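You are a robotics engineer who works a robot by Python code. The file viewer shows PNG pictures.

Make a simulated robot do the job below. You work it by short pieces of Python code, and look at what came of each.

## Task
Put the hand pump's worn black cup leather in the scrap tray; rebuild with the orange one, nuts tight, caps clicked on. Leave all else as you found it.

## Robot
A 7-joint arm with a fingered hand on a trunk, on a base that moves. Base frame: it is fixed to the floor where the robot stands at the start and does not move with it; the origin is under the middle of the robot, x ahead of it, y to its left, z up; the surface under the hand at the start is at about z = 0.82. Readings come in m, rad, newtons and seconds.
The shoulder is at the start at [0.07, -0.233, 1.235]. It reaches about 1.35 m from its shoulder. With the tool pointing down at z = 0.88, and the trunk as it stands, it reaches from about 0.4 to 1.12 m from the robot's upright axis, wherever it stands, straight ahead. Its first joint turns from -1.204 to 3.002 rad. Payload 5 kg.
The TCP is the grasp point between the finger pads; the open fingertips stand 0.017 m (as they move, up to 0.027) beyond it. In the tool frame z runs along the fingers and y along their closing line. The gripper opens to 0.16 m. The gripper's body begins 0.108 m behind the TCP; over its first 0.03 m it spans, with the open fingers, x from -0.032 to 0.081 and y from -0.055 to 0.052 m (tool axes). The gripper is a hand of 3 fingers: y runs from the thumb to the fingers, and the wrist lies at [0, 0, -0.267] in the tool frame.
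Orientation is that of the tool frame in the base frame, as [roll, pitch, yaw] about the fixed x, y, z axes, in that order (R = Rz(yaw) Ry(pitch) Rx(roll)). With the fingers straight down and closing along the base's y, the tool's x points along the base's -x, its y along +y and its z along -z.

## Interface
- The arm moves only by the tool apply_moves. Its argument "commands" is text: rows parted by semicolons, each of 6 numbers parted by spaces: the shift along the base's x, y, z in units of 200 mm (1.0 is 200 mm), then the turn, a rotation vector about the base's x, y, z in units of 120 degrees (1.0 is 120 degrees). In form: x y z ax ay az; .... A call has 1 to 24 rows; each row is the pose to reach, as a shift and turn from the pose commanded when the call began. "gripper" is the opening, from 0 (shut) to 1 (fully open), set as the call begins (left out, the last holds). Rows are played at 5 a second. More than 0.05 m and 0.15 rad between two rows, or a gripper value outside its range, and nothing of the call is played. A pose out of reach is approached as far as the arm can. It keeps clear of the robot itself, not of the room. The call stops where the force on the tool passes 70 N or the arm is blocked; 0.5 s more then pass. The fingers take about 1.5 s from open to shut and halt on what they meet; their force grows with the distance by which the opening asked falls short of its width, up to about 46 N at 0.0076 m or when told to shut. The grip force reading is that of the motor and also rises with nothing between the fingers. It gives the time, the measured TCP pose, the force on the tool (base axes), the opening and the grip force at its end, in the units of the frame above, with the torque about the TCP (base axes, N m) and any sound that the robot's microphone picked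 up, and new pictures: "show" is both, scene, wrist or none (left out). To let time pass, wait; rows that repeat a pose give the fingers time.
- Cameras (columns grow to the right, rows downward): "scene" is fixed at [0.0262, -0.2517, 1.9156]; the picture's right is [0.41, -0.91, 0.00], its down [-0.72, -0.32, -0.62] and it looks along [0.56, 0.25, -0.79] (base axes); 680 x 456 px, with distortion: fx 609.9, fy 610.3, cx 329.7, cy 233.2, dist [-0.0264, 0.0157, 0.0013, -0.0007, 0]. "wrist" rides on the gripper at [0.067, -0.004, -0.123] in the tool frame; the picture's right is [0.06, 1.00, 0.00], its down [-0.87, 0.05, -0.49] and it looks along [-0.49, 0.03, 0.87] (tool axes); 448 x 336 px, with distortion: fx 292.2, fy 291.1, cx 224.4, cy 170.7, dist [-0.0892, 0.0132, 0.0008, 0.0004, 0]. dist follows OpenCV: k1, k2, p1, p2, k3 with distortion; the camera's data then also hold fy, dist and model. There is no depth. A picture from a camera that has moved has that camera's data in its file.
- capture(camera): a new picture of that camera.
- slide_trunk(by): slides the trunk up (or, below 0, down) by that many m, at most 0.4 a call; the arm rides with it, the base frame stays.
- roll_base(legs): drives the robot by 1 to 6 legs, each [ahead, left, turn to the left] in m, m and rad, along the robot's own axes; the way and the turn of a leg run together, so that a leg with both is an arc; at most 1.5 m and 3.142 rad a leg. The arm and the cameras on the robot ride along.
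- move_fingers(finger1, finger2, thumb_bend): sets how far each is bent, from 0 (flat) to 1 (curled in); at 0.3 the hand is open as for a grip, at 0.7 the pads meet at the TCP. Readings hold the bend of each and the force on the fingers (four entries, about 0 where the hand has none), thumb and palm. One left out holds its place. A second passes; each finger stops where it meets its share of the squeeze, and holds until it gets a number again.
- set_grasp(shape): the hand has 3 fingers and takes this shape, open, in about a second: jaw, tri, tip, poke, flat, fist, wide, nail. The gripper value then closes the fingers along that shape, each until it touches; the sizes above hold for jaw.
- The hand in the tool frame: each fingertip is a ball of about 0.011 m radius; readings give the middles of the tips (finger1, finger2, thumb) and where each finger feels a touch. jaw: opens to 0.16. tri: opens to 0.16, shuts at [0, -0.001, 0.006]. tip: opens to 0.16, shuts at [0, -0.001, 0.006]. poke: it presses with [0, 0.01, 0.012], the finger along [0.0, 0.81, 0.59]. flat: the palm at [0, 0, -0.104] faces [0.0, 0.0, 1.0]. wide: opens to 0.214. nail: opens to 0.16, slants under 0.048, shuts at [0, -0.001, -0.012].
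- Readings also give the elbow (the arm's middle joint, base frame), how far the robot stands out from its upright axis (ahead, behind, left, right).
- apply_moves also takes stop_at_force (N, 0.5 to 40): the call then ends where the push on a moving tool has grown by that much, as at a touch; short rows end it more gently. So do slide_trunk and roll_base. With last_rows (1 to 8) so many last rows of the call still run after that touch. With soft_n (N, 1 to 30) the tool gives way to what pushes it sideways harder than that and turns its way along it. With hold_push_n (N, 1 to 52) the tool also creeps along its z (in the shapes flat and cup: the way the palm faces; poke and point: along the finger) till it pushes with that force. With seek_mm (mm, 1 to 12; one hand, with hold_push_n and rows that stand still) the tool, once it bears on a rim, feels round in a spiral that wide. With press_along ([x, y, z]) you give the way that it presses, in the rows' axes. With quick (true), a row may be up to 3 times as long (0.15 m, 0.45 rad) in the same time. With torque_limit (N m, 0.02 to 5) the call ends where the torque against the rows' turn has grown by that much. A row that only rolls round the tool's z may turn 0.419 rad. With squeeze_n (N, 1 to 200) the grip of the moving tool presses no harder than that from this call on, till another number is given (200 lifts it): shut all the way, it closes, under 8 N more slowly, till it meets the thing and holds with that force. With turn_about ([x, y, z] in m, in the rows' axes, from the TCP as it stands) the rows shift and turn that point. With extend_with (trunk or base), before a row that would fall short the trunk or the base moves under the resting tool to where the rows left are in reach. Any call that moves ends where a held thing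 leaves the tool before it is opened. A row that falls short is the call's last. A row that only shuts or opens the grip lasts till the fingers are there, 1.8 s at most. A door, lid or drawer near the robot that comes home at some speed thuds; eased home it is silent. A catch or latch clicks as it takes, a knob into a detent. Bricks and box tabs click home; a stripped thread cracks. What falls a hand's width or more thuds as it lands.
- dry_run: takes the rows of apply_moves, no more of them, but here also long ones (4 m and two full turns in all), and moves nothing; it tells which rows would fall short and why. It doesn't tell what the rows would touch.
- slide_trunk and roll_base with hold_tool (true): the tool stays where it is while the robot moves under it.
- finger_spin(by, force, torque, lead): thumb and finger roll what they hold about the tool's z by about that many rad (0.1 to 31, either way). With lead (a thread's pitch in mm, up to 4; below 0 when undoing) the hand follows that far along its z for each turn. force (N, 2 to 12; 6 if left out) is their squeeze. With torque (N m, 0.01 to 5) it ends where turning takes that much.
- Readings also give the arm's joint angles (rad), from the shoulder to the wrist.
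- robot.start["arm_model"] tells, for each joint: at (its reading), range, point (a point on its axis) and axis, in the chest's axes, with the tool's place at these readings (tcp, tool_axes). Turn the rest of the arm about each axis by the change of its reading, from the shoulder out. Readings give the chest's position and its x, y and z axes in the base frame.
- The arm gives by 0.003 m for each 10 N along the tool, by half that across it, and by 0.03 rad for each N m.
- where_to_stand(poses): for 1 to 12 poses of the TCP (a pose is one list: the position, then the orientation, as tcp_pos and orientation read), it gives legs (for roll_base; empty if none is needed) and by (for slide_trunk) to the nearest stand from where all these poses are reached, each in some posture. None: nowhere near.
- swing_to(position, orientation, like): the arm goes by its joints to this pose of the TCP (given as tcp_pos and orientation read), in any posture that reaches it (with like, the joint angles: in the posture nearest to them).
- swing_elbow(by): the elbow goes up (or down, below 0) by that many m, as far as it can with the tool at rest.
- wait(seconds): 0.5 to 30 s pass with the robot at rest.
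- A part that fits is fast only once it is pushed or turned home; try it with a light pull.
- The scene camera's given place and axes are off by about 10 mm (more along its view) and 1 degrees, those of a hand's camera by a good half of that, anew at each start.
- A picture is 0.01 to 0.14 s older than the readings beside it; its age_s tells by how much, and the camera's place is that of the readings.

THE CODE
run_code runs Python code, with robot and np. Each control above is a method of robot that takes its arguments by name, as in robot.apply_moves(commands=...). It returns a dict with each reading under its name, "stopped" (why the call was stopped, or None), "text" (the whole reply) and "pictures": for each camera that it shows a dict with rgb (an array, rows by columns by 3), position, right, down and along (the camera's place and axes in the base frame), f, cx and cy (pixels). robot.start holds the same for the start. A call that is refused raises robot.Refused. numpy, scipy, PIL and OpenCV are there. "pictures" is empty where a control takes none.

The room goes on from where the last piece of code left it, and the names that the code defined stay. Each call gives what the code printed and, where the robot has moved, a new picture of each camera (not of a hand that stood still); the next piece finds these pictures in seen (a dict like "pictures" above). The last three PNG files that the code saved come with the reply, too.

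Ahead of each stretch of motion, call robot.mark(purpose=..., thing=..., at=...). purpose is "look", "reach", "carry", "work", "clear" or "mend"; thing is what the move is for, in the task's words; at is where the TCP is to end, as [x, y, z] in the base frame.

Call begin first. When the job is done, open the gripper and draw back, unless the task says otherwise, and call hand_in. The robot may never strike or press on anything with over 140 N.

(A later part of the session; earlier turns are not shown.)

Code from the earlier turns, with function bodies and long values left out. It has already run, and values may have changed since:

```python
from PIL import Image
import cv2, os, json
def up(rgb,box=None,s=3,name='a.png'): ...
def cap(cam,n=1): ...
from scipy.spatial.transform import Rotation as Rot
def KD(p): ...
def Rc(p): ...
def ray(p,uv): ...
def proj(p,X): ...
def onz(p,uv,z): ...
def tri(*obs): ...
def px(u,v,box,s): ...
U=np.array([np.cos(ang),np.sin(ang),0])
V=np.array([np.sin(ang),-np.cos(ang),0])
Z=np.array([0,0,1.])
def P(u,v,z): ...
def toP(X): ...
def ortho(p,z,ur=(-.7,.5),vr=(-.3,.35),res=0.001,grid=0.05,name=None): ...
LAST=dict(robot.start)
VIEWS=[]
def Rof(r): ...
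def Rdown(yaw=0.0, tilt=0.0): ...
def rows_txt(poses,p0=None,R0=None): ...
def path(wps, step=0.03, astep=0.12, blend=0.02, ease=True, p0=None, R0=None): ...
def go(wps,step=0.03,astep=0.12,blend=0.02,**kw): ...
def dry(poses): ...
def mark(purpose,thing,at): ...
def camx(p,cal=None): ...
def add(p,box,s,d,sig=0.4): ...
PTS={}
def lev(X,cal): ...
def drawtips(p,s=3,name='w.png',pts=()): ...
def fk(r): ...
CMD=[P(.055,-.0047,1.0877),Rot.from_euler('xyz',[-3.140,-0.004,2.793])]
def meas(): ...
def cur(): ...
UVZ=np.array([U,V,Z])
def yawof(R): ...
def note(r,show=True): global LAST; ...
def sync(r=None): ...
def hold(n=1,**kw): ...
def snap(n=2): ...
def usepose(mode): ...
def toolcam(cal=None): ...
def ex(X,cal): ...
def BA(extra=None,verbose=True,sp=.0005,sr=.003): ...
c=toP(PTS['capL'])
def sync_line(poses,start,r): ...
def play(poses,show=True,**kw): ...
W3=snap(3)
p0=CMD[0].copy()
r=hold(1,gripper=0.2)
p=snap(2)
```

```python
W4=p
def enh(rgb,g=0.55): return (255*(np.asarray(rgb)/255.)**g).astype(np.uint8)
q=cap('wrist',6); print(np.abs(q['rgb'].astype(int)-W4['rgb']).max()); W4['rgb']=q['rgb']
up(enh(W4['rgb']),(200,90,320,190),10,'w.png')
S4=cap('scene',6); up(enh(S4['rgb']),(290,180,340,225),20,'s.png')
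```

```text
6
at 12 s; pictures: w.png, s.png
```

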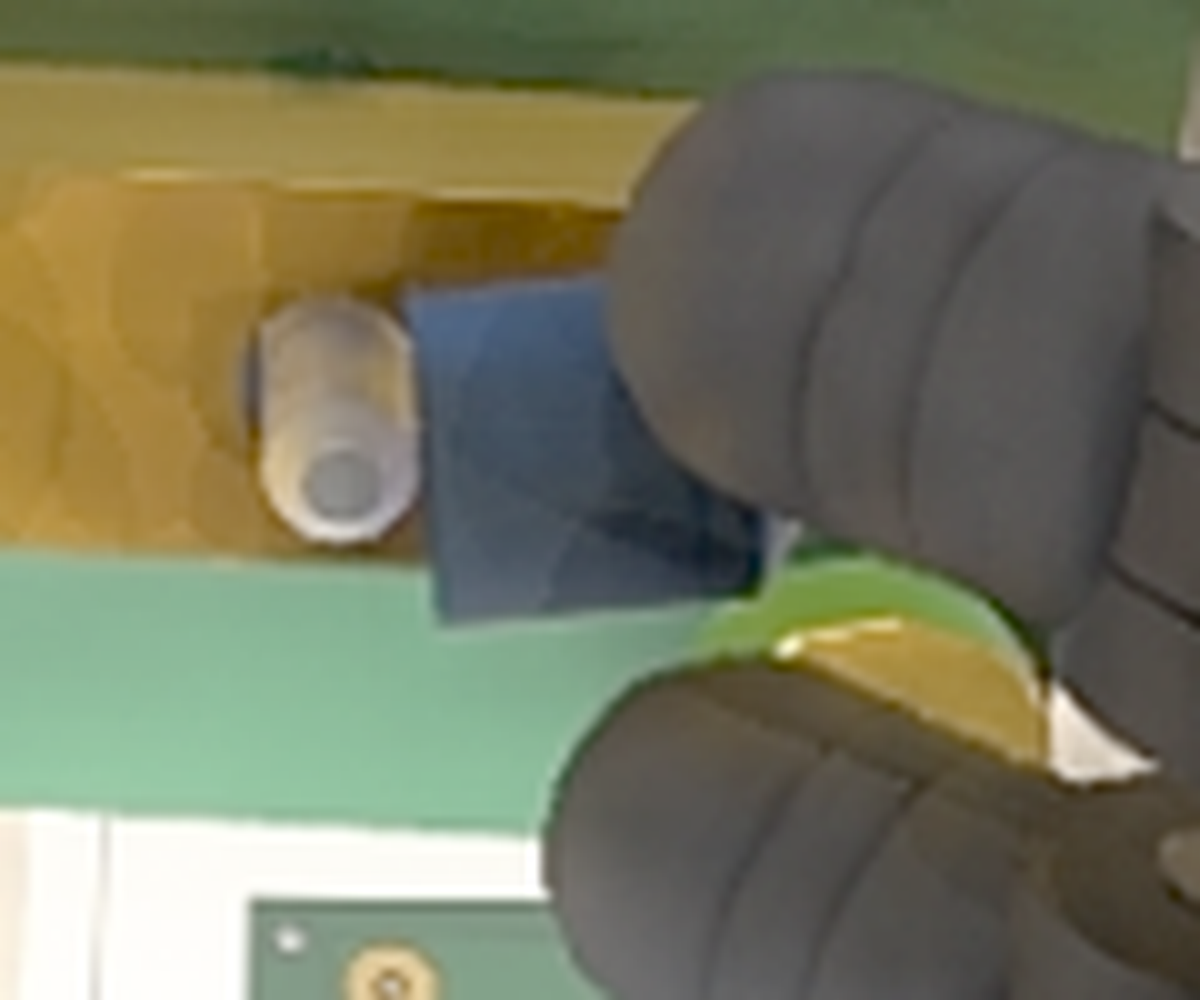

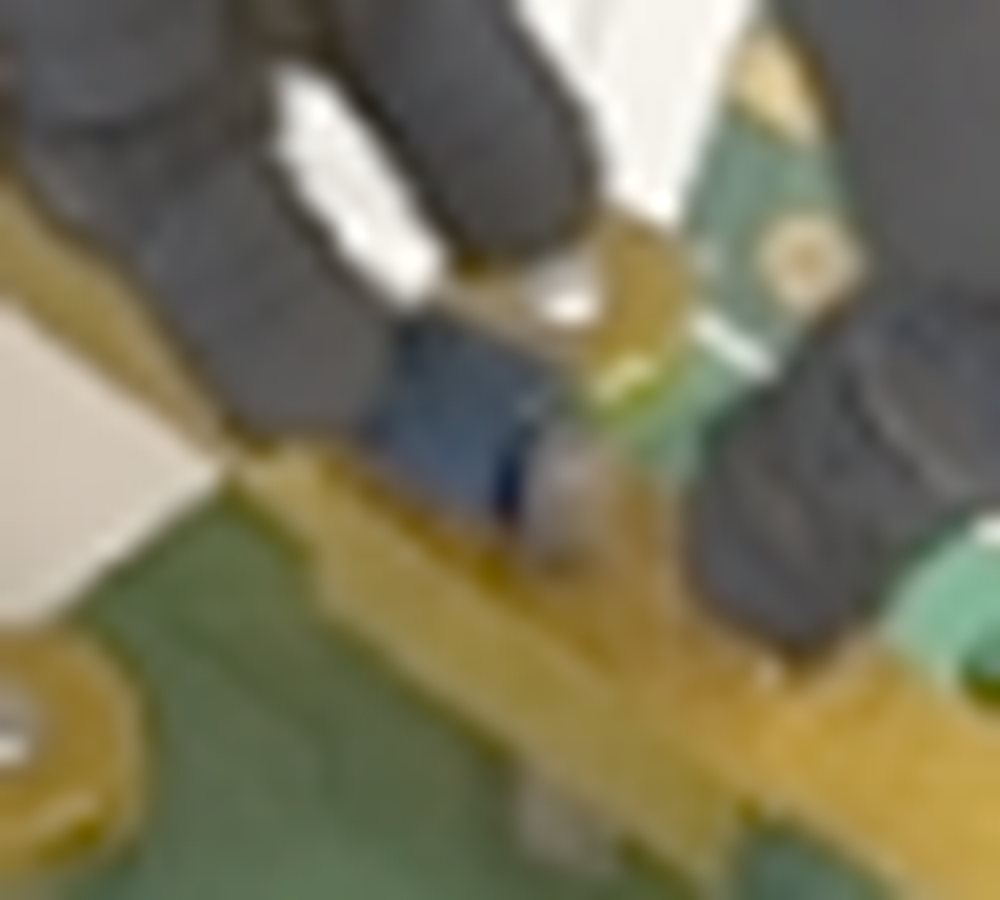

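```python
add(W3,(0,0),3,dict(A=(949,165),sNL=(929,53),capL=(701,455),pNL=(1027,83),eR=(272,285),eL=(465,291)),0.6)
W4['cmd']=(W4['cmd'][0],Rdown())
add(W4,(0,0),3,dict(A=(928,159),sNL=(917,52),sNR=(169,14),pNL=(1003,80),eR=(300,267),eL=(476,271),D=(56,460)),0.6)
def ex2(X,cal): return np.r_[ex(X,cal),(X['lNL'][2]-1.0135)/.0008]
BA(ex2)
cw=camx(W4)
for uv in ((407,290),(441,625),(760,595),(600,276)):
    print(toP(onz(cw,px(*uv,(200,90),10),1.0215))*1000)
print('rod tip',toP(tri((cw,px(341,480,(200,90),10)),(camx(S4),px(575,470,(290,180),20)))[0])*1000, [toP(onz(cw,px(341,480,(200,90),10),z))*1000 for z in (1.024,1.027,1.030)])
```

```text
rms 0.55 w [-0.0049  0.0007 -0.003   0.0121 -0.016   0.0006] +- [0.0013 0.0009 0.0023 0.0057 0.0046 0.006 ] s [ 0.0033 -0.0016  0.003   0.0093  0.001  -0.0076]
  view [-0.1  0.2 -0.1] [ 0.0008  0.0011 -0.0009]
  view [ 0.  -0.2  0.5] [ 0.0016 -0.0007  0.0009]
  view [-0.  -0.2 -0.2] [-0.0004  0.0001  0.0019]
  view [-0.3  0.1  0. ] [-0.0012 -0.0012 -0.0013]
  view [ 0.3  0.1 -0.1] [-0.0012 -0.001  -0.0007]
A [100.1 -35.  987.2] +- [1.2 1.  2.2] [0.4, 0.3, 0.2, 0.2, 0.4, 0.2]
B [100.1  45.4 987.2] +- [1.4 0.9 2.2] [0.5, 0.2, 0.4]
C [-96.4 -35.  987.2] +- [1.5 1.2 2.2] [0.4, 0.2, 0.6]
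D [-96.7  45.2 987.3] +- [1.5 1.2 2.2] [0.2, 0.3, 0.4, 0.8, 0.3]
capL [  57.2    5.6 1031.8] +- [1.3 0.7 2.6] [0.6, 0.2, 0.3, 0.2, 0.6]
capR [ -53.1    5.2 1033.3] +- [1.3 0.9 2.2] [0.1, 0.2, 0.4, 0.5]
cup [-221.    17.4  842.9] +- [2.2 2.5 4. ] [0.1, 0.8, 0.7]
eL [  17.8  -14.8 1017.9] +- [1.1 0.8 2.3] [0.3, 0.2, 0.2, 0.7, 0.3, 0.7]
eR [ -13.4  -14.6 1019. ] +- [1.2 0.8 2.2] [0.3, 0.1, 0.4, 0.1, 0.3, 0.4]
lFL [  81.9   16.  1016.5] +- [2.3 0.8 4.6] [0.2, 0.1]
lFR [ -78.2   16.5 1014.4] +- [1.6 1.3 2.8] [0.1, 0.5]
lNL [  81.6   -5.8 1013.5] +- [0.8 0.8 0.8] [0.5, 0.1, 0.2]
lNR [ -78.3   -5.7 1013.6] +- [1.4 1.1 2.4] [0.2, 0.3, 0.3]
pNL [116.9 -49.9 971.2] +- [1.3 1.2 2.4] [0.7, 0.3, 0.7, 0.2, 0.3, 0.3]
pNR [-113.   -49.8  971.2] +- [1.5 1.4 2.4] [0.2, 0.1, 0.3]
sNL [129.3 -51.  840.7] +- [1.7 1.9 3.3] [0.4, 0.3, 0.8, 0.4, 0.3, 0.5]
sNR [-126.7  -51.4  840.7] +- [1.8 1.8 3.3] [0.2, 0.3, 0.7, 0.2, 0.3]
[  61.0495   -3.2586 1021.5   ]
[  64.7055   16.4278 1021.5   ]
[  82.3041   13.2903 1021.5   ]
[  71.129    -4.7513 1021.5   ]
rod tip [  58.3947    5.7883 1024.9532] [array([  58.3003,    6.8393, 1024.    ]), array([  58.1598,    5.5155, 1027.    ]), array([  58.0193,    4.1917, 1030.    ])]
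at 12 s; pictures: none, as the robot has not moved
```

```python
def pinch_pose(RG,pt,sep=0.038,finger=1):
    a=np.arcsin(.015/sep)*(1 if finger==1 else -1)
    R=RG*Rot.from_rotvec([0,0,a]); ct=np.array([.0075*(1 if finger==1 else -1),-.0005,.0055])
    return np.array(pt)-R.apply(ct),R
lam=np.radians(45); da=np.radians(-10)
n=np.cos(da)*U+np.sin(da)*V
l=np.cross(Z,n); zt=-np.cos(lam)*Z-np.sin(lam)*n
RGp=Rot.from_matrix(np.array([np.cross(l,zt),l,zt]).T); print(UVZ@l,UVZ@zt)
pin0=P(.0742,.0042,1.0235)
pk=pinch_pose(RGp,pin0); pre=pinch_pose(RGp,pin0+0.012*Z-0.025*zt)
RGs=Rdown(0,np.pi/2-lam)
sd=pinch_pose(RGs,P(.215,-.10,.845)); sd_up=pinch_pose(RGs,P(.215,-.10,1.0))
dry([(CMD[0]+[0,0,.03],CMD[1]),pre,pk,(pk[0]+[0,0,.04],pk[1]),sd_up,sd])
```

```text
[-0.1736 -0.9848  0.    ] [-0.6964  0.1228 -0.7071]
would fall short: row 2, 3, 4, 5, 6 (row 2: the arm would meet the robot's body; short by 0.022 m and 0.663 rad; the last pose is in reach with the trunk moved by -0.1 m; with extend_with the robot looks for a place from which the rows are in reach)
fingertips at the last pose, as now bent (base frame): [[0.692, 0.296, 0.847], [0.707, 0.279, 0.866], [0.668, 0.246, 0.842]]
at 12 s; pictures: scene, wrist
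```

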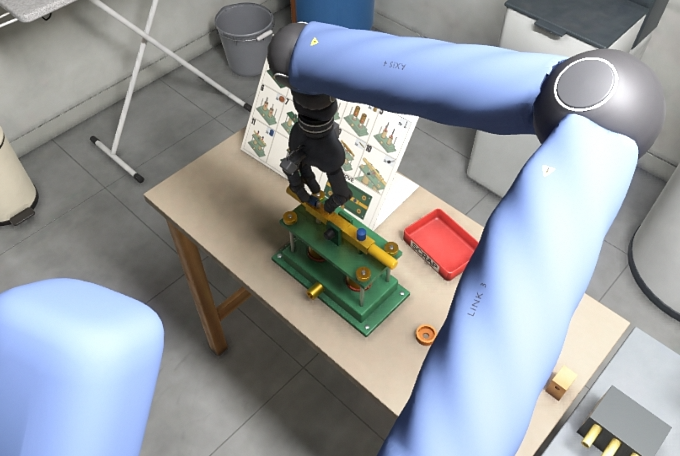

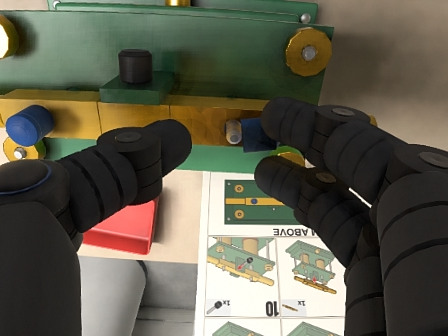

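```python
def dryt(poses): return robot.dry_run(commands=rows_txt(poses))['text'].split('\n')[0]
def RGpick(lam):
    zt=-np.cos(lam)*Z-np.sin(lam)*n
    return Rot.from_matrix(np.array([np.cross(l,zt),l,zt]).T),zt
upp=(CMD[0]+[0,0,.03],CMD[1])
for d in (0,10,20,30,40):
    RGp,zt=RGpick(np.radians(d))
    print(d,dryt([upp,pinch_pose(RGp,pin0+0.012*Z-0.025*zt),pinch_pose(RGp,pin0)]))
for tau in (45,60,75,90):
  for yw in (0,30,60):
    RGs=Rdown(np.radians(yw),np.radians(tau))
    print(tau,yw,dryt([upp,pinch_pose(RGs,P(.28,-.12,1.05)),pinch_pose(RGs,P(.28,-.12,.845))]))
```

```text
0 every row is in reach
10 every row is in reach
20 every row is in reach
30 every row is in reach
40 would fall short: row 2, 3 (row 2: the arm would meet the robot's body; short by 0.018 m and 0.559 rad; no clear posture reaches the last pose from here; it does with the base 0.071 m ahead and 0.071 to the left; it does with the tool turned by [0.244, 0.035, -0.07] rad about the base axes; with extend_with the robot looks for a place from which the rows are in reach)
45 0 would fall short: row 2, 3 (row 2: the arm would meet the robot's body; short by 0.039 m and 0.14 rad; the last pose is in reach with the trunk moved by 0.1 m; with extend_with the robot looks for a place from which the rows are in reach)
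45 30 every row is in reach
45 60 every row is in reach
60 0 would fall short: row 2, 3 (row 2: the arm would meet the robot's body; short by 0.074 m and 0.314 rad; the last pose is in reach with the trunk moved by 0.1 m; with extend_with the robot looks for a place from which the rows are in reach)
60 30 every row is in reach
60 60 every row is in reach
75 0 would fall short: row 2, 3 (row 2: the arm would meet the robot's body; short by 0.1 m and 0.524 rad; the last pose is in reach with the trunk moved by 0.2 m; with extend_with the robot looks for a place from which the rows are in reach)
75 30 would fall short: row 2, 3 (row 2: the arm would meet the robot's body; short by 0.044 m and 0.227 rad; another posture of the arm reaches the last pose; with extend_with the robot looks for a place from which the rows are in reach)
75 60 every row is in reach
90 0 would fall short: row 2, 3 (row 2: the arm would meet the robot's body; short by 0.114 m and 0.698 rad; no clear posture reaches the last pose from here; it does with the base -0.1 m ahead and 0.0 to the left and the trunk moved by 0.15; it does with the tool turned by [0.157, 0.454, 0.209] rad about the base axes; with extend_with the robot looks for a place from which the rows are in reach)
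90 30 would fall short: row 2, 3 (row 2: the arm would meet the robot's body; short by 0.076 m and 0.471 rad; another posture of the arm reaches the last pose; with extend_with the robot looks for a place from which the rows are in reach)
90 60 would fall short: row 2 (row 2: the arm would meet the robot's body; short by 0.007 m and 0.035 rad; another posture of the arm reaches the last pose; with extend_with the robot looks for a place from which the rows are in reach)
at 12 s; pictures: scene, wrist
```

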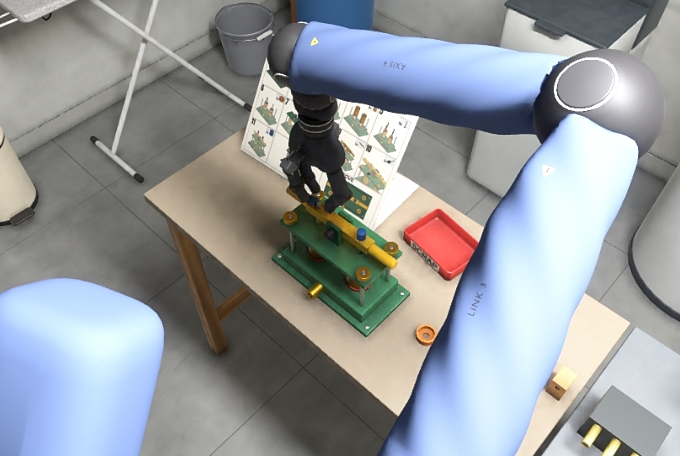

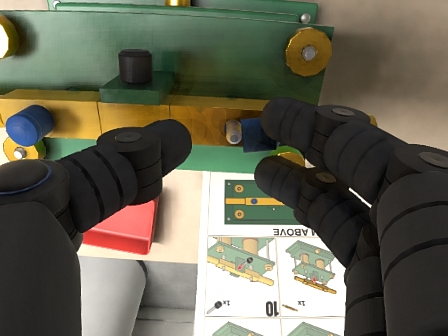

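```python
lam=np.radians(30); RGp,zt=RGpick(lam)
pk=pinch_pose(RGp,pin0); pre=pinch_pose(RGp,pin0+0.008*Z-0.022*zt)
mark('mend','left blue cap',pk[0])
r=note(robot.move_fingers(finger2=0.35)); print(r['fingertips'],r['bend'])
r=go([(P(.06,.005,1.068),None),(pre[0]+[0,0,.02],pre[1]),pre],squeeze_n=7,blend=0.01,astep=0.13); print(r['fingertips'],r['joint angles'])
W5=snap(3); W5['tcp'],W5['R']=W5['cmd']
up(cap('scene',2)['rgb'],(255,130,400,290),6,'s.png')
def cyl_pts(c,ax,r,L):
    a=np.cross(ax,[0.01,0.02,1]);a/=np.linalg.norm(a);b=np.cross(ax,a)
    return [[c+ax*t+r*(a*np.cos(q)+b*np.sin(q)) for q in np.linspace(0,6.283,32)] for t in (0,L)]
def draw(p,s=3,name='w.png',pts=(),curves=(),box=None,g=0.7,tips=True):
    c=camx(p); im=enh(p['rgb'],g); box=box or (0,0,im.shape[1],im.shape[0])
    im=cv2.resize(im[box[1]:box[3],box[0]:box[2]],None,fx=s,fy=s,interpolation=cv2.INTER_CUBIC)
    T=lambda X:((np.atleast_2d(proj(c,X))-box[:2]+.5)*s-.5)
    if tips and 'tips' in p:
      for t in p['tips']:
        X=p['tcp']+p['R'].apply(t); d=X-c['position']; d/=np.linalg.norm(d); a=np.cross(d,[0.1,1,0.05]);a/=np.linalg.norm(a);b=np.cross(d,a)
        cv2.polylines(im,[T([X+0.011*(a*np.cos(q)+b*np.sin(q)) for q in np.linspace(0,6.28,40)]).round().astype(np.int32)],True,(0,255,0),1)
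    for cv in curves: cv2.polylines(im,[T(cv).round().astype(np.int32)],False,(255,0,255),1)
    for X in pts: cv2.drawMarker(im,tuple(int(round(a)) for a in T(X)[0]),(255,0,255),0,9,1)
    Image.fromarray(im).save(name)
draw(W5,pts=list(PTS.values()),curves=cyl_pts(P(.0629,.0062,1.0225),n,.009,.018))
```

```text
t=13.1 P [  54.7    4.2 1042.4] cmd [  54.3    5.3 1042.5] yaw -0.0 dR [0. 0. 0.] F [ 0.   0.4 -0.5] T [ 0.03 -0.03  0.03] op 0.0413 ff 0.1 [0.0, 0.0, 0.0, 0.1, 0.0, 0.0] | stop: None
    ['mean force: [0.18, 0.05, -0.03]']
[[0.0148, 0.0263, 0.0062], [-0.015, 0.0775, 0.007], [0.0005, -0.0281, 0.0052]] [0.62, 0.37, 0.62]
t=17.0 P [  92.9    1.8 1070. ] cmd [  94.2    3.2 1051.8] yaw 69.3 dR [-0.016  0.027 -0.073] F [-0.3 -0.3 -0.3] T [-0.04  0.    0.01] op 0.0413 ff 0.0 [0.0, 0.0, 0.0, 0.0, 0.0, 0.1] | stop: None
    ["out of reach, approached as far as the arm can: row 13 (row 13: the arm would meet the robot's body; short by 0.009 m and 0.07 rad)", "joints allow a turn about the tool's z of: [2.618, 0.0]"]
[[0.0148, 0.0263, 0.0062], [-0.0147, 0.08, 0.0054], [0.0005, -0.0281, 0.0052]] [2.253, -0.333, -2.327, 1.323, -1.47, 0.908, 0.272]
   cam-tcp [  93.7    3.2 1070.3]
at 17 s; pictures: scene, wrist, s.png, w.png
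```

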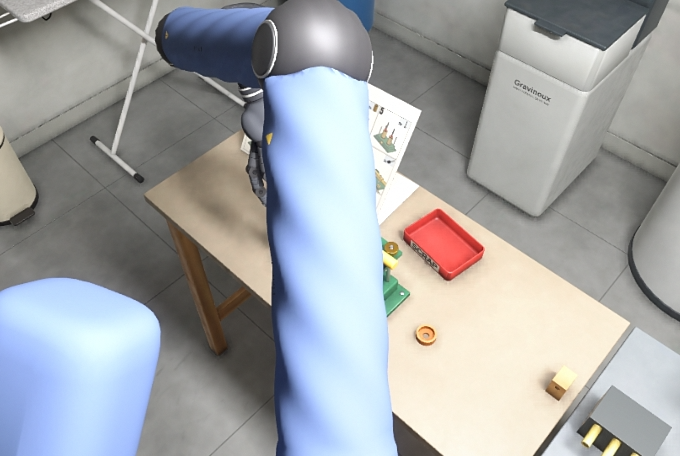

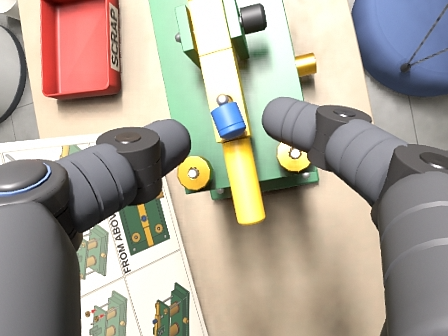

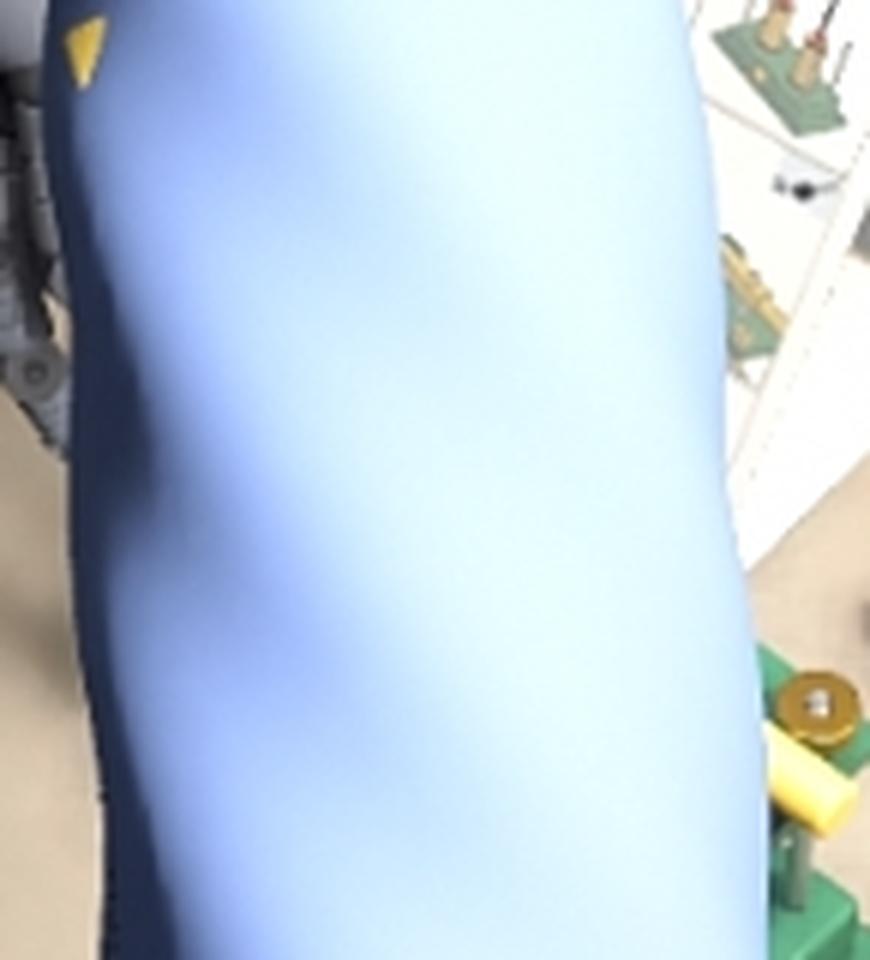

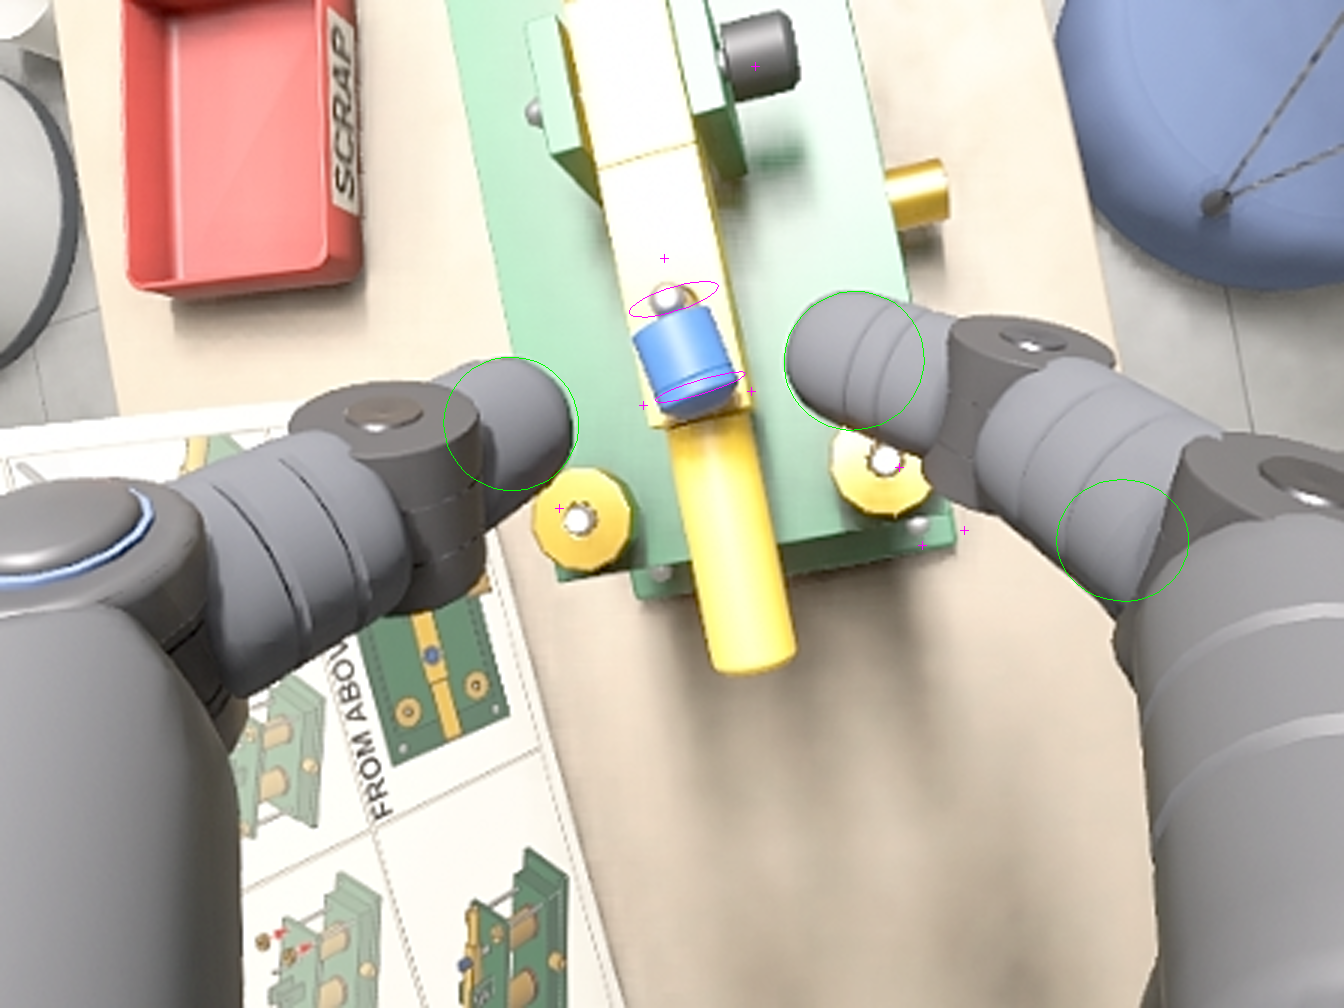

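```python
def play(poses,show=True,**kw):
    r=None
    for i in range(0,len(poses),24):
        ch=poses[i:i+24]; st=cur()
        r=robot.apply_moves(commands=rows_txt(ch),**kw)
        CMD[0],CMD[1]=np.array(ch[-1][0],float),ch[-1][1]
        short='out of reach' in r['text']
        if r['stopped']:
            if "row's line" in r['stopped']: sync_line(ch,st,r)
            else: sync(r)
        elif kw.get('hold_push_n') or kw.get('soft_n') or short: sync(r)
        note(r,show); kw.pop('gripper',None)
        if short: r['stopped']=r['stopped'] or 'short'
        if r['stopped']: break
    return r
S5=cap('scene',4)
CMD[0]=(np.array(LAST['tcp_pos'])+W5['tcpc'])/2; CMD[1]=Rot.concatenate([Rof(LAST),W5['Rc']]).mean()
W5['cmd']=cur(); W5['tcp'],W5['R']=W5['cmd']
for d in (20,25,30):
    RGp,zt=RGpick(np.radians(d))
    print(d,dryt(path([pinch_pose(RGp,pin0+0.008*Z-0.022*zt),pinch_pose(RGp,pin0)],step=.015)))
draw(W5,pts=list(PTS.values()),curves=cyl_pts(P(.0629,.0062,1.0225),n,.009,.018),box=(160,0,340,200),s=6,g=1.2)
ortho(camx(S5),0.831,name='s.png')
```

```text
20 every row is in reach
25 every row is in reach
30 every row is in reach
at 17 s; pictures: scene, wrist, w.png, s.png
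```

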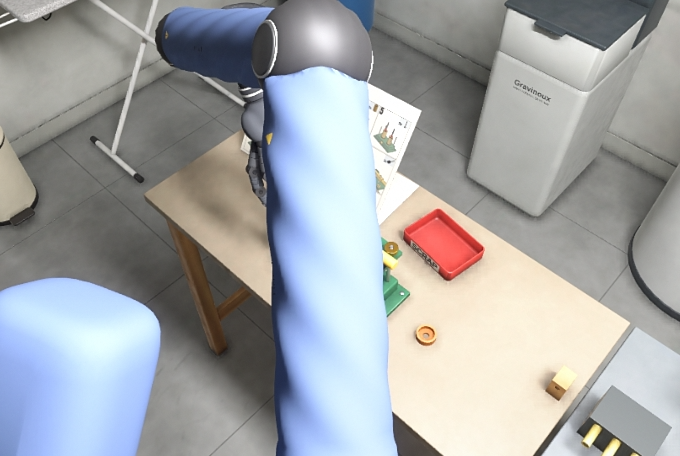

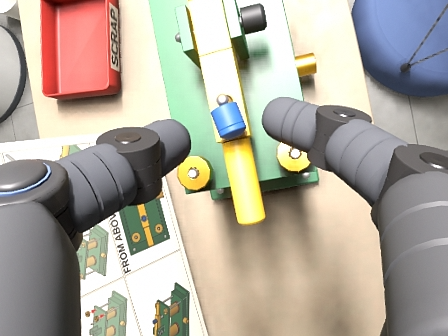

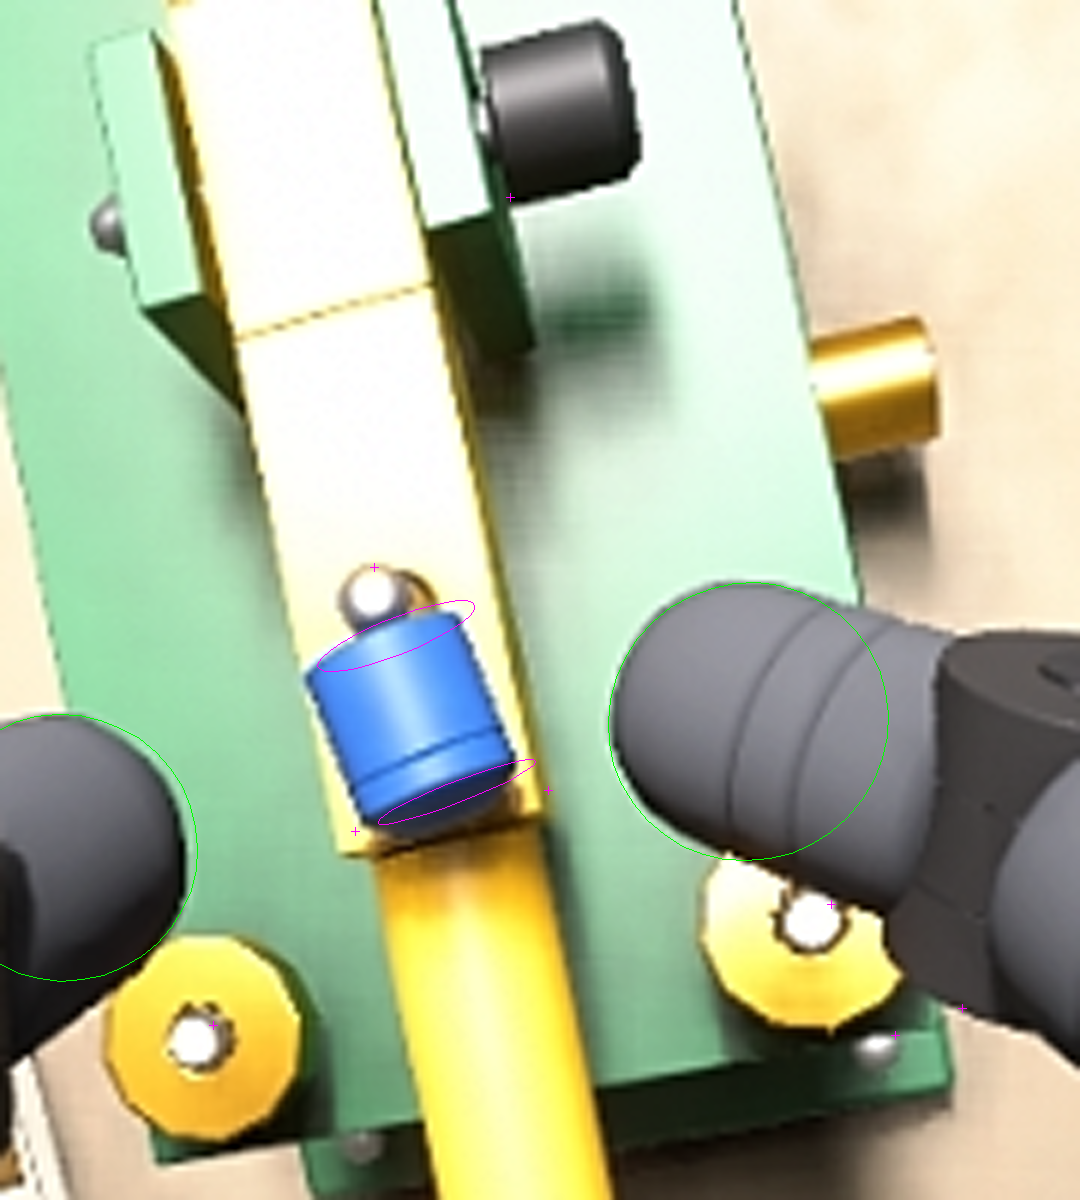

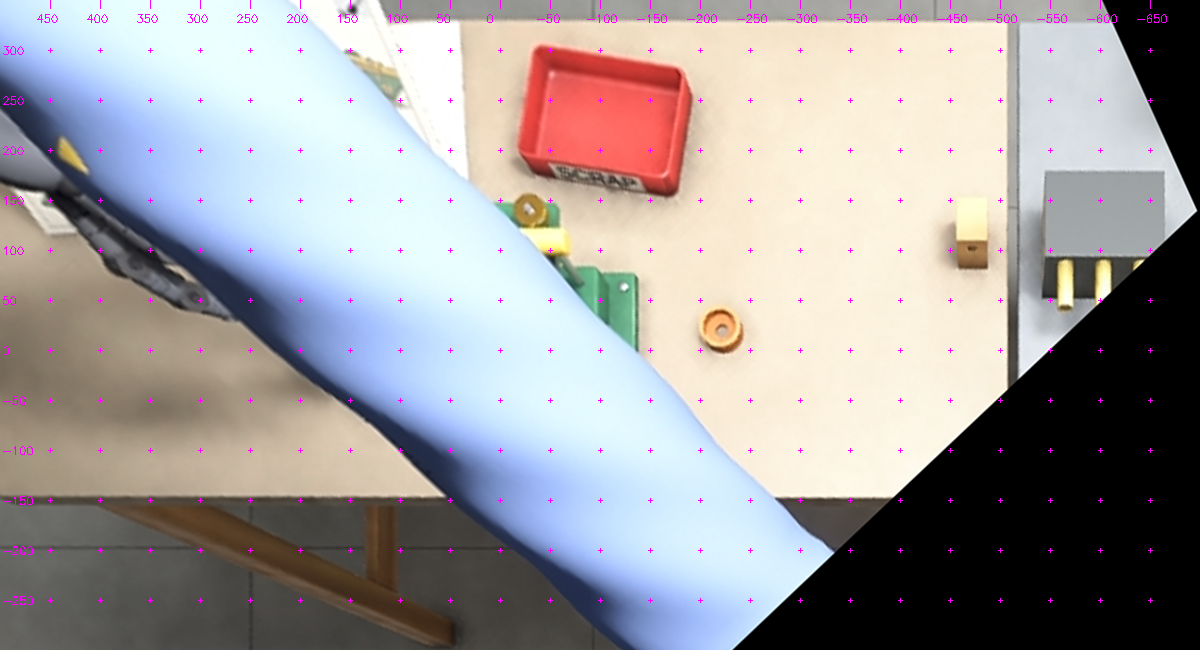

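```python
add(W5,(160,0),6,dict(A=(810,921),B=(198,1041),eL=(490,212),lNL=(541,815),lFL=(340,853),sNL=(877,1049),rodL=(373,594)),0.5)
add(W4,(200,90),10,dict(rodL=(341,480)),0.5)
BA(ex2,sp=.0007)
for w,bx,s,uvs in ((W5,(160,0),6,((307,674),(459,617),(365,822),(514,760))),(W4,(200,90),10,((441,625),(407,290),(760,595),(600,276)))):
    q=np.array([toP(onz(camx(w),px(*uv,bx,s),1.0223))*1000 for uv in uvs]); print(q.round(1),(q[0]+q[1])/2,(q[2]+q[3])/2)
```

```text
rms 0.60 w [-0.0043  0.0002 -0.0032  0.0055 -0.0186  0.0007] +- [0.0011 0.0008 0.0021 0.0042 0.0036 0.0057] s [ 0.0023 -0.0022  0.005   0.0107  0.0016 -0.0083]
  view [-0.3  0.3 -0.2] [ 0.0002 -0.0001 -0.0005]
  view [ 0.1 -0.3  0.8] [ 0.0015 -0.0006  0.0011]
  view [ 0.2 -0.  -0.2] [-0.0005  0.0004  0.0016]
  view [0.  0.3 0. ] [-0.0014 -0.001  -0.0015]
  view [ 0.6  0.3 -0.1] [-0.0011 -0.0007 -0.001 ]
  view [-0.9 -1.3  0. ] [ 0.0016 -0.     -0.0004]
A [101.4 -34.7 986.6] +- [1.  0.9 1.8] [0.4, 0.2, 0.3, 0.2, 0.4, 0.2, 0.5]
B [101.5  46.  986.6] +- [1.2 0.8 1.8] [0.4, 0.3, 0.5, 0.2]
C [-95.6 -35.  986.5] +- [1.3 1.2 1.8] [0.4, 0.2, 0.7]
D [-95.9  45.3 986.6] +- [1.4 1.2 1.8] [0.2, 0.3, 0.3, 0.8, 0.3]
capL [  57.9    5.4 1032.4] +- [1.2 0.6 2.4] [0.6, 0.1, 0.4, 0.2, 0.6]
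capR [ -52.5    5.  1033.1] +- [1.2 1.  1.9] [0.2, 0.2, 0.4, 0.6]
cup [-220.    17.9  840.3] +- [2.  2.6 3.4] [0.1, 0.8, 0.6]
eL [  18.4  -14.9 1018.1] +- [1.  0.7 1.9] [0.4, 0.1, 0.2, 0.7, 0.3, 0.7, 0.5]
eR [ -12.7  -14.7 1019. ] +- [1.1 0.8 1.9] [0.3, 0.1, 0.4, 0.1, 0.4, 0.4]
lFL [  83.1   16.4 1015.8] +- [1.1 0.7 2.1] [0.1, 0.3, 0.3]
lFR [ -77.5   16.5 1013.9] +- [1.5 1.3 2.5] [0.1, 0.4]
lNL [  83.    -5.8 1013.3] +- [0.8 0.8 0.8] [0.1, 0.2, 0.8, 1.3]
lNR [ -77.6   -5.8 1013.2] +- [1.3 1.1 2.1] [0.2, 0.3, 0.2]
pNL [118.5 -49.7 970.3] +- [1.2 1.1 2.1] [0.8, 0.3, 0.8, 0.2, 0.3, 0.2]
pNR [-112.1  -49.8  970.3] +- [1.4 1.4 2.1] [0.2, 0.2, 0.3]
rodL [  58.7    4.6 1029.3] +- [1.  0.7 2.1] [0.0, 0.0]
sNL [132.  -50.4 838.3] +- [1.5 1.4 2.7] [0.3, 0.3, 0.7, 0.4, 0.3, 0.6, 0.1]
sNR [-125.5  -51.   838.3] +- [1.5 1.8 2.7] [0.3, 0.2, 0.7, 0.1, 0.3]
[[  63.9   14.6 1022.3]
 [  61.7   -2.9 1022.3]
 [  81.    11.5 1022.3]
 [  77.9   -5.6 1022.3]] [  62.7931    5.8614 1022.3   ] [  79.4735    2.9786 1022.3   ]
[[  65.4   16.3 1022.3]
 [  61.7   -3.4 1022.3]
 [  82.9   13.2 1022.3]
 [  71.8   -4.9 1022.3]] [  63.5286    6.4138 1022.3   ] [  77.3545    4.1461 1022.3   ]
at 17 s; pictures: none, as the robot has not moved
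```

```python
CMD[0]=W5['tcp'].copy(); CMD[1]=W5['R']
lam=np.radians(28); RGp,zt=RGpick(lam); pin0=P(.0738,.0042,1.0240)
pk=pinch_pose(RGp,pin0); pre=pinch_pose(RGp,pin0+0.006*Z-0.016*zt)
r=go([pre,pk],step=0.008,blend=0.008,stop_at_force=2.5); print(r['joint angles'])
W6=snap(3); W6['tcp'],W6['R']=W6['cmd']
draw(W6,pts=list(PTS.values())+[pin0],curves=cyl_pts(P(.0631,.0061,1.0223),n,.009,.017),box=(140,40,340,220),s=6,g=1.0)
```

```text
t=19.4 P [  83.3    6.  1024.9] cmd [  82.9    5.1 1025.5] yaw 74.5 dR [-0.    -0.002  0.008] F [0.3 0.6 0.5] T [ 0.    0.03 -0.01] op 0.0413 ff 0.0 [0.0, 0.0, 0.1, 0.0, 0.1, 0.0] | stop: None
    ["joints allow a turn about the tool's z of: [2.618, -0.175]"]
[2.238, -0.321, -2.358, 1.405, -1.323, 0.859, 0.332]
   cam-tcp [  83.4    7.2 1024.9]
at 19 s; pictures: scene, wrist, w.png
```

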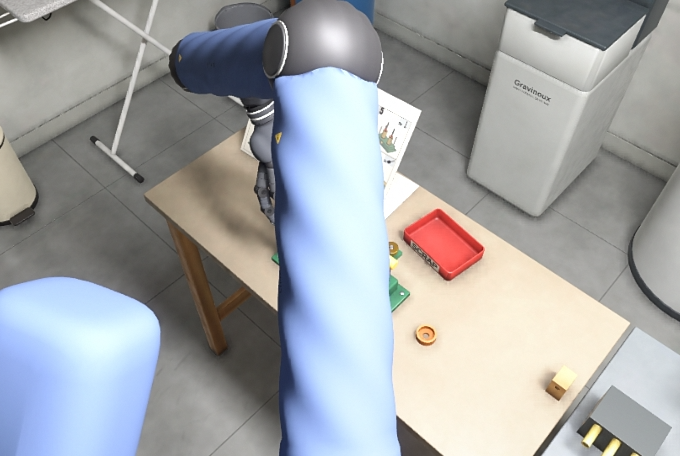

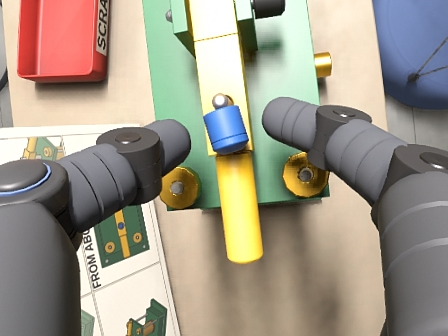

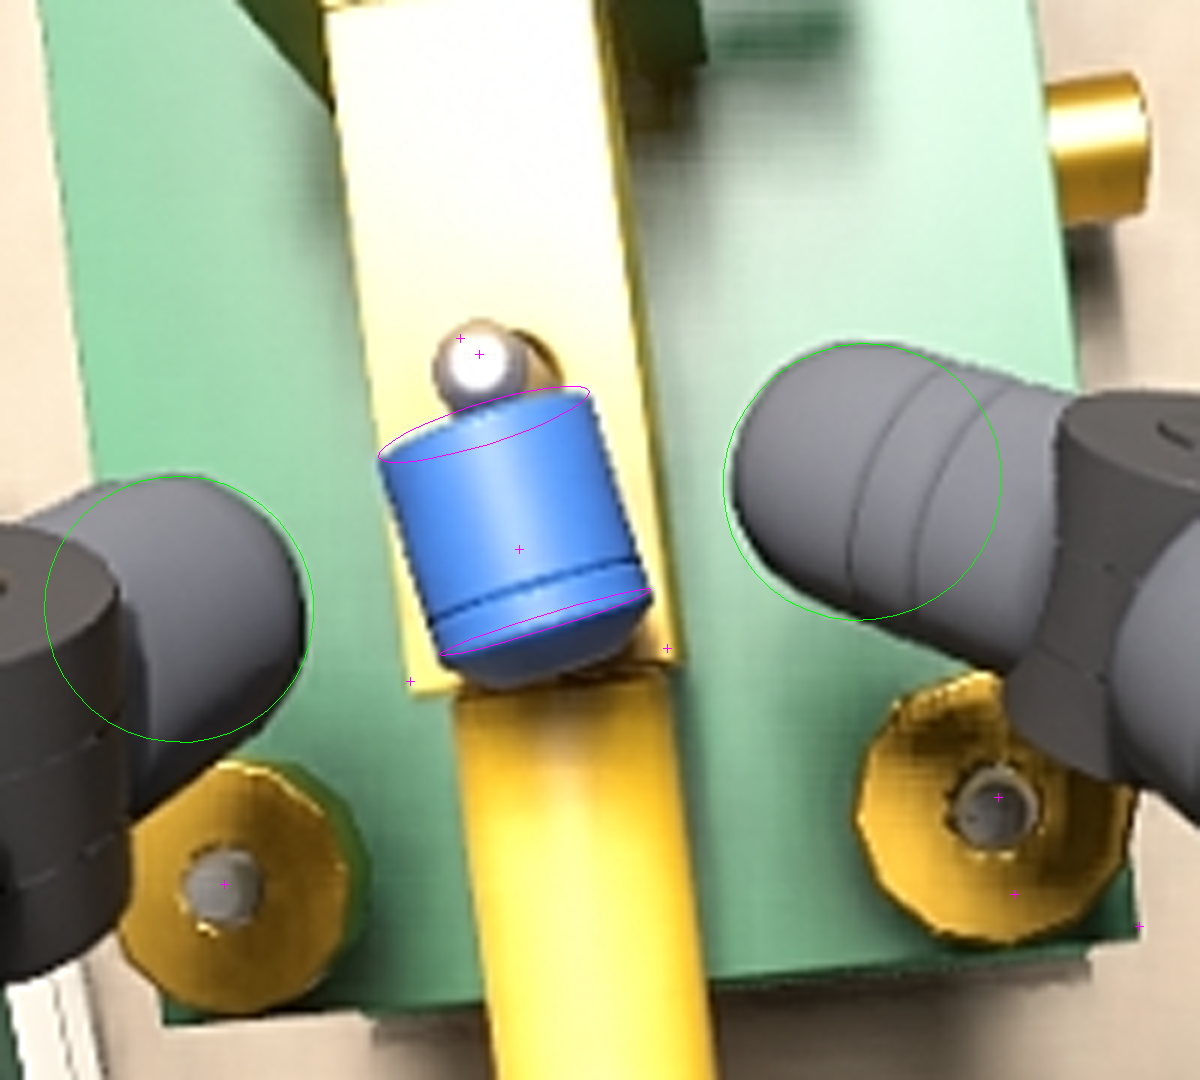

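```python
add(W6,(140,40),6,dict(A=(996,810),B=(223,888),lNL=(679,660),lFL=(412,692),pNL=(1137,935),rodL=(478,364)),0.5)
r=note(robot.move_fingers(finger1=0.695,thumb_bend=0.695)); print(r['fingertips'],r['bend'])
p=snap(3); p['tcp'],p['R']=p['cmd']; VIEWS.pop()
draw(p,pts=[pin0],curves=cyl_pts(P(.0631,.0061,1.0223),n,.009,.017),box=(140,40,340,220),s=6,g=1.0)
```

```text
t=20.7 P [  83.3    6.  1025. ] cmd [  82.9    5.1 1025.5] yaw 74.5 dR [-0.    -0.002  0.008] F [-0.7 -0.8  0.3] T [ 0.01 -0.04  0.  ] op 0.0215 ff 1.2 [1.2, 0.0, 0.1, 0.0, 1.3, 0.1] | stop: None
    ['mean force: [-0.16, 0.02, 0.09]', 'touch: [[0.0102, 0.0104, 0.0072], -, [0.0034, -0.005, 0.006]]']
[[0.0151, 0.0179, 0.0074], [-0.0147, 0.08, 0.0054], [-0.0001, -0.0152, 0.0046]] [0.66, 0.35, 0.69]
   cam-tcp [  83.5    7.2 1025. ]
at 21 s; pictures: scene, wrist, w.png
```

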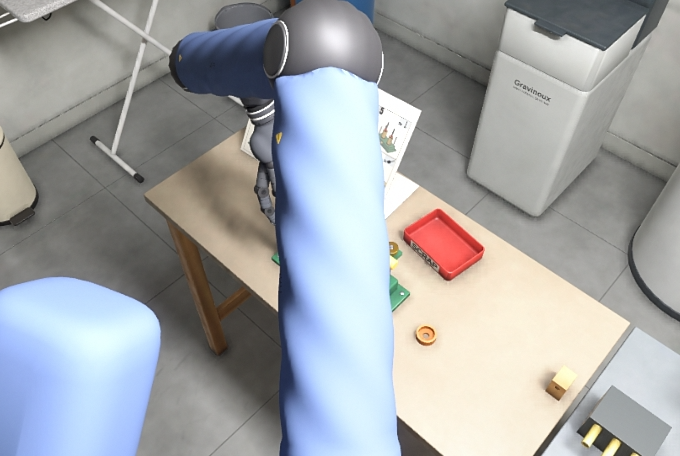

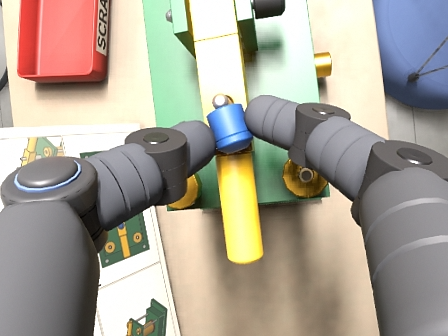

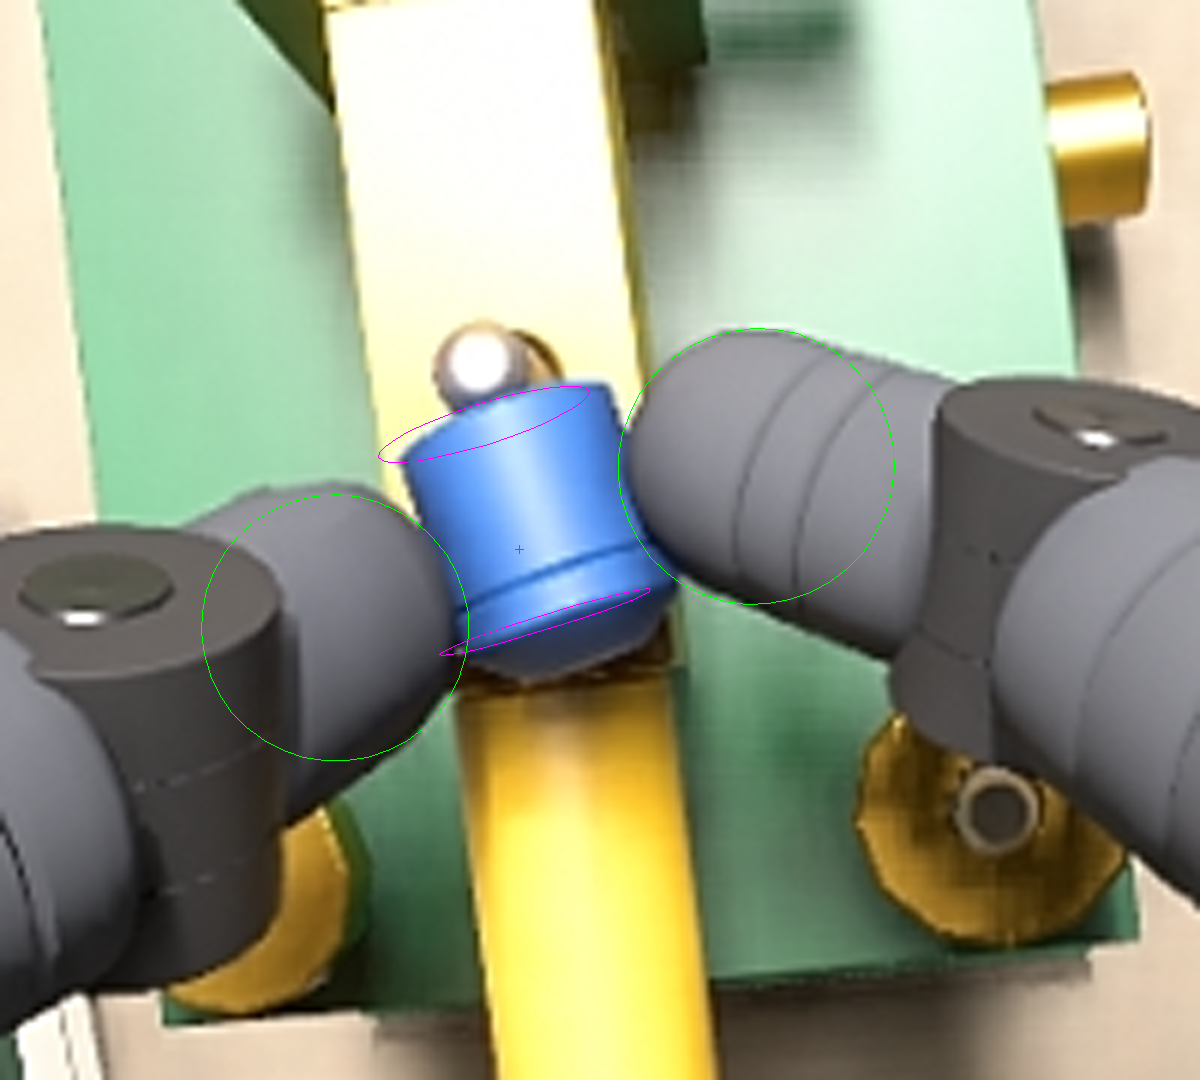

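```python
r=note(robot.move_fingers(finger1=0.72,thumb_bend=0.72)); print(r['fingertips'],r['bend'])
r=go([(CMD[0]+0.003*U+0.008*Z,None),(CMD[0]+0.012*U+0.03*Z,None)],step=0.008,blend=0.004)
p=snap(3); p['tcp'],p['R']=p['cmd']; VIEWS.pop()
Rpk=pk[1]; capG=dict(c=Rpk.inv().apply(P(.0631,.0051,1.0223)-pk[0]),ax=Rpk.inv().apply(n))
draw(p,curves=cyl_pts(p['tcp']+p['R'].apply(capG['c']),p['R'].apply(capG['ax']),.009,.017),box=(140,40,340,220),s=6,g=1.0)
tau=np.pi/2-lam
for yw in (30,40,50):
    RGs=Rdown(np.radians(yw),tau)
    ps=path([(CMD[0]+0.03*Z+.04*U,None),pinch_pose(RGs,P(.30,-.11,1.0)),pinch_pose(RGs,P(.30,-.11,.86))],step=.04,astep=.14)
    print(len(ps),dryt(ps[:24]))
```

```text
t=21.7 P [  83.4    6.  1025.2] cmd [  82.9    5.1 1025.5] yaw 74.5 dR [-0.    -0.002  0.008] F [-0.2  0.2 -0.1] T [0.   0.01 0.03] op 0.0195 ff 5.5 [5.4, 0.0, 0.0, 0.0, 5.8, 0.0] | stop: None
    ['mean force: [0.02, 0.02, 0.47]', 'touch: [[0.011, 0.0129, 0.0071], -, [0.0039, -0.0021, 0.0056]]']
[[0.0153, 0.0207, 0.0082], [-0.0147, 0.08, 0.0054], [0.0004, -0.0106, 0.005]] [0.65, 0.35, 0.7]
t=23.3 P [  95.     6.5 1054.1] cmd [  94.9    5.1 1055.5] yaw 74.5 dR [-0.    -0.002  0.008] F [0.2 0.5 0. ] T [-0.   -0.03  0.  ] op 0.0195 ff 5.3 [5.4, 0.0, 0.0, 0.1, 5.5, 0.1] | stop: None
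    ['touch: [[0.0111, 0.0129, 0.0075], -, [0.0038, -0.0025, 0.0067]]', "joints allow a turn about the tool's z of: [2.793, 0.0]"]
   cam-tcp [  96.3    6.6 1055.2]
20 would fall short: row 1, 2 (row 1: the arm would meet the robot's body; short by 0.022 m and 0.0 rad; another posture of the arm reaches the last pose; with extend_with the robot looks for a place from which the rows are in reach)
20 would fall short: row 1, 2 (row 1: the arm would meet the robot's body; short by 0.021 m and 0.0 rad; another posture of the arm reaches the last pose; with extend_with the robot looks for a place from which the rows are in reach)
19 would fall short: row 1, 2 (row 1: the arm would meet the robot's body; short by 0.022 m and 0.0 rad; another posture of the arm reaches the last pose; with extend_with the robot looks for a place from which the rows are in reach)
at 23 s; pictures: scene, wrist, w.png
```

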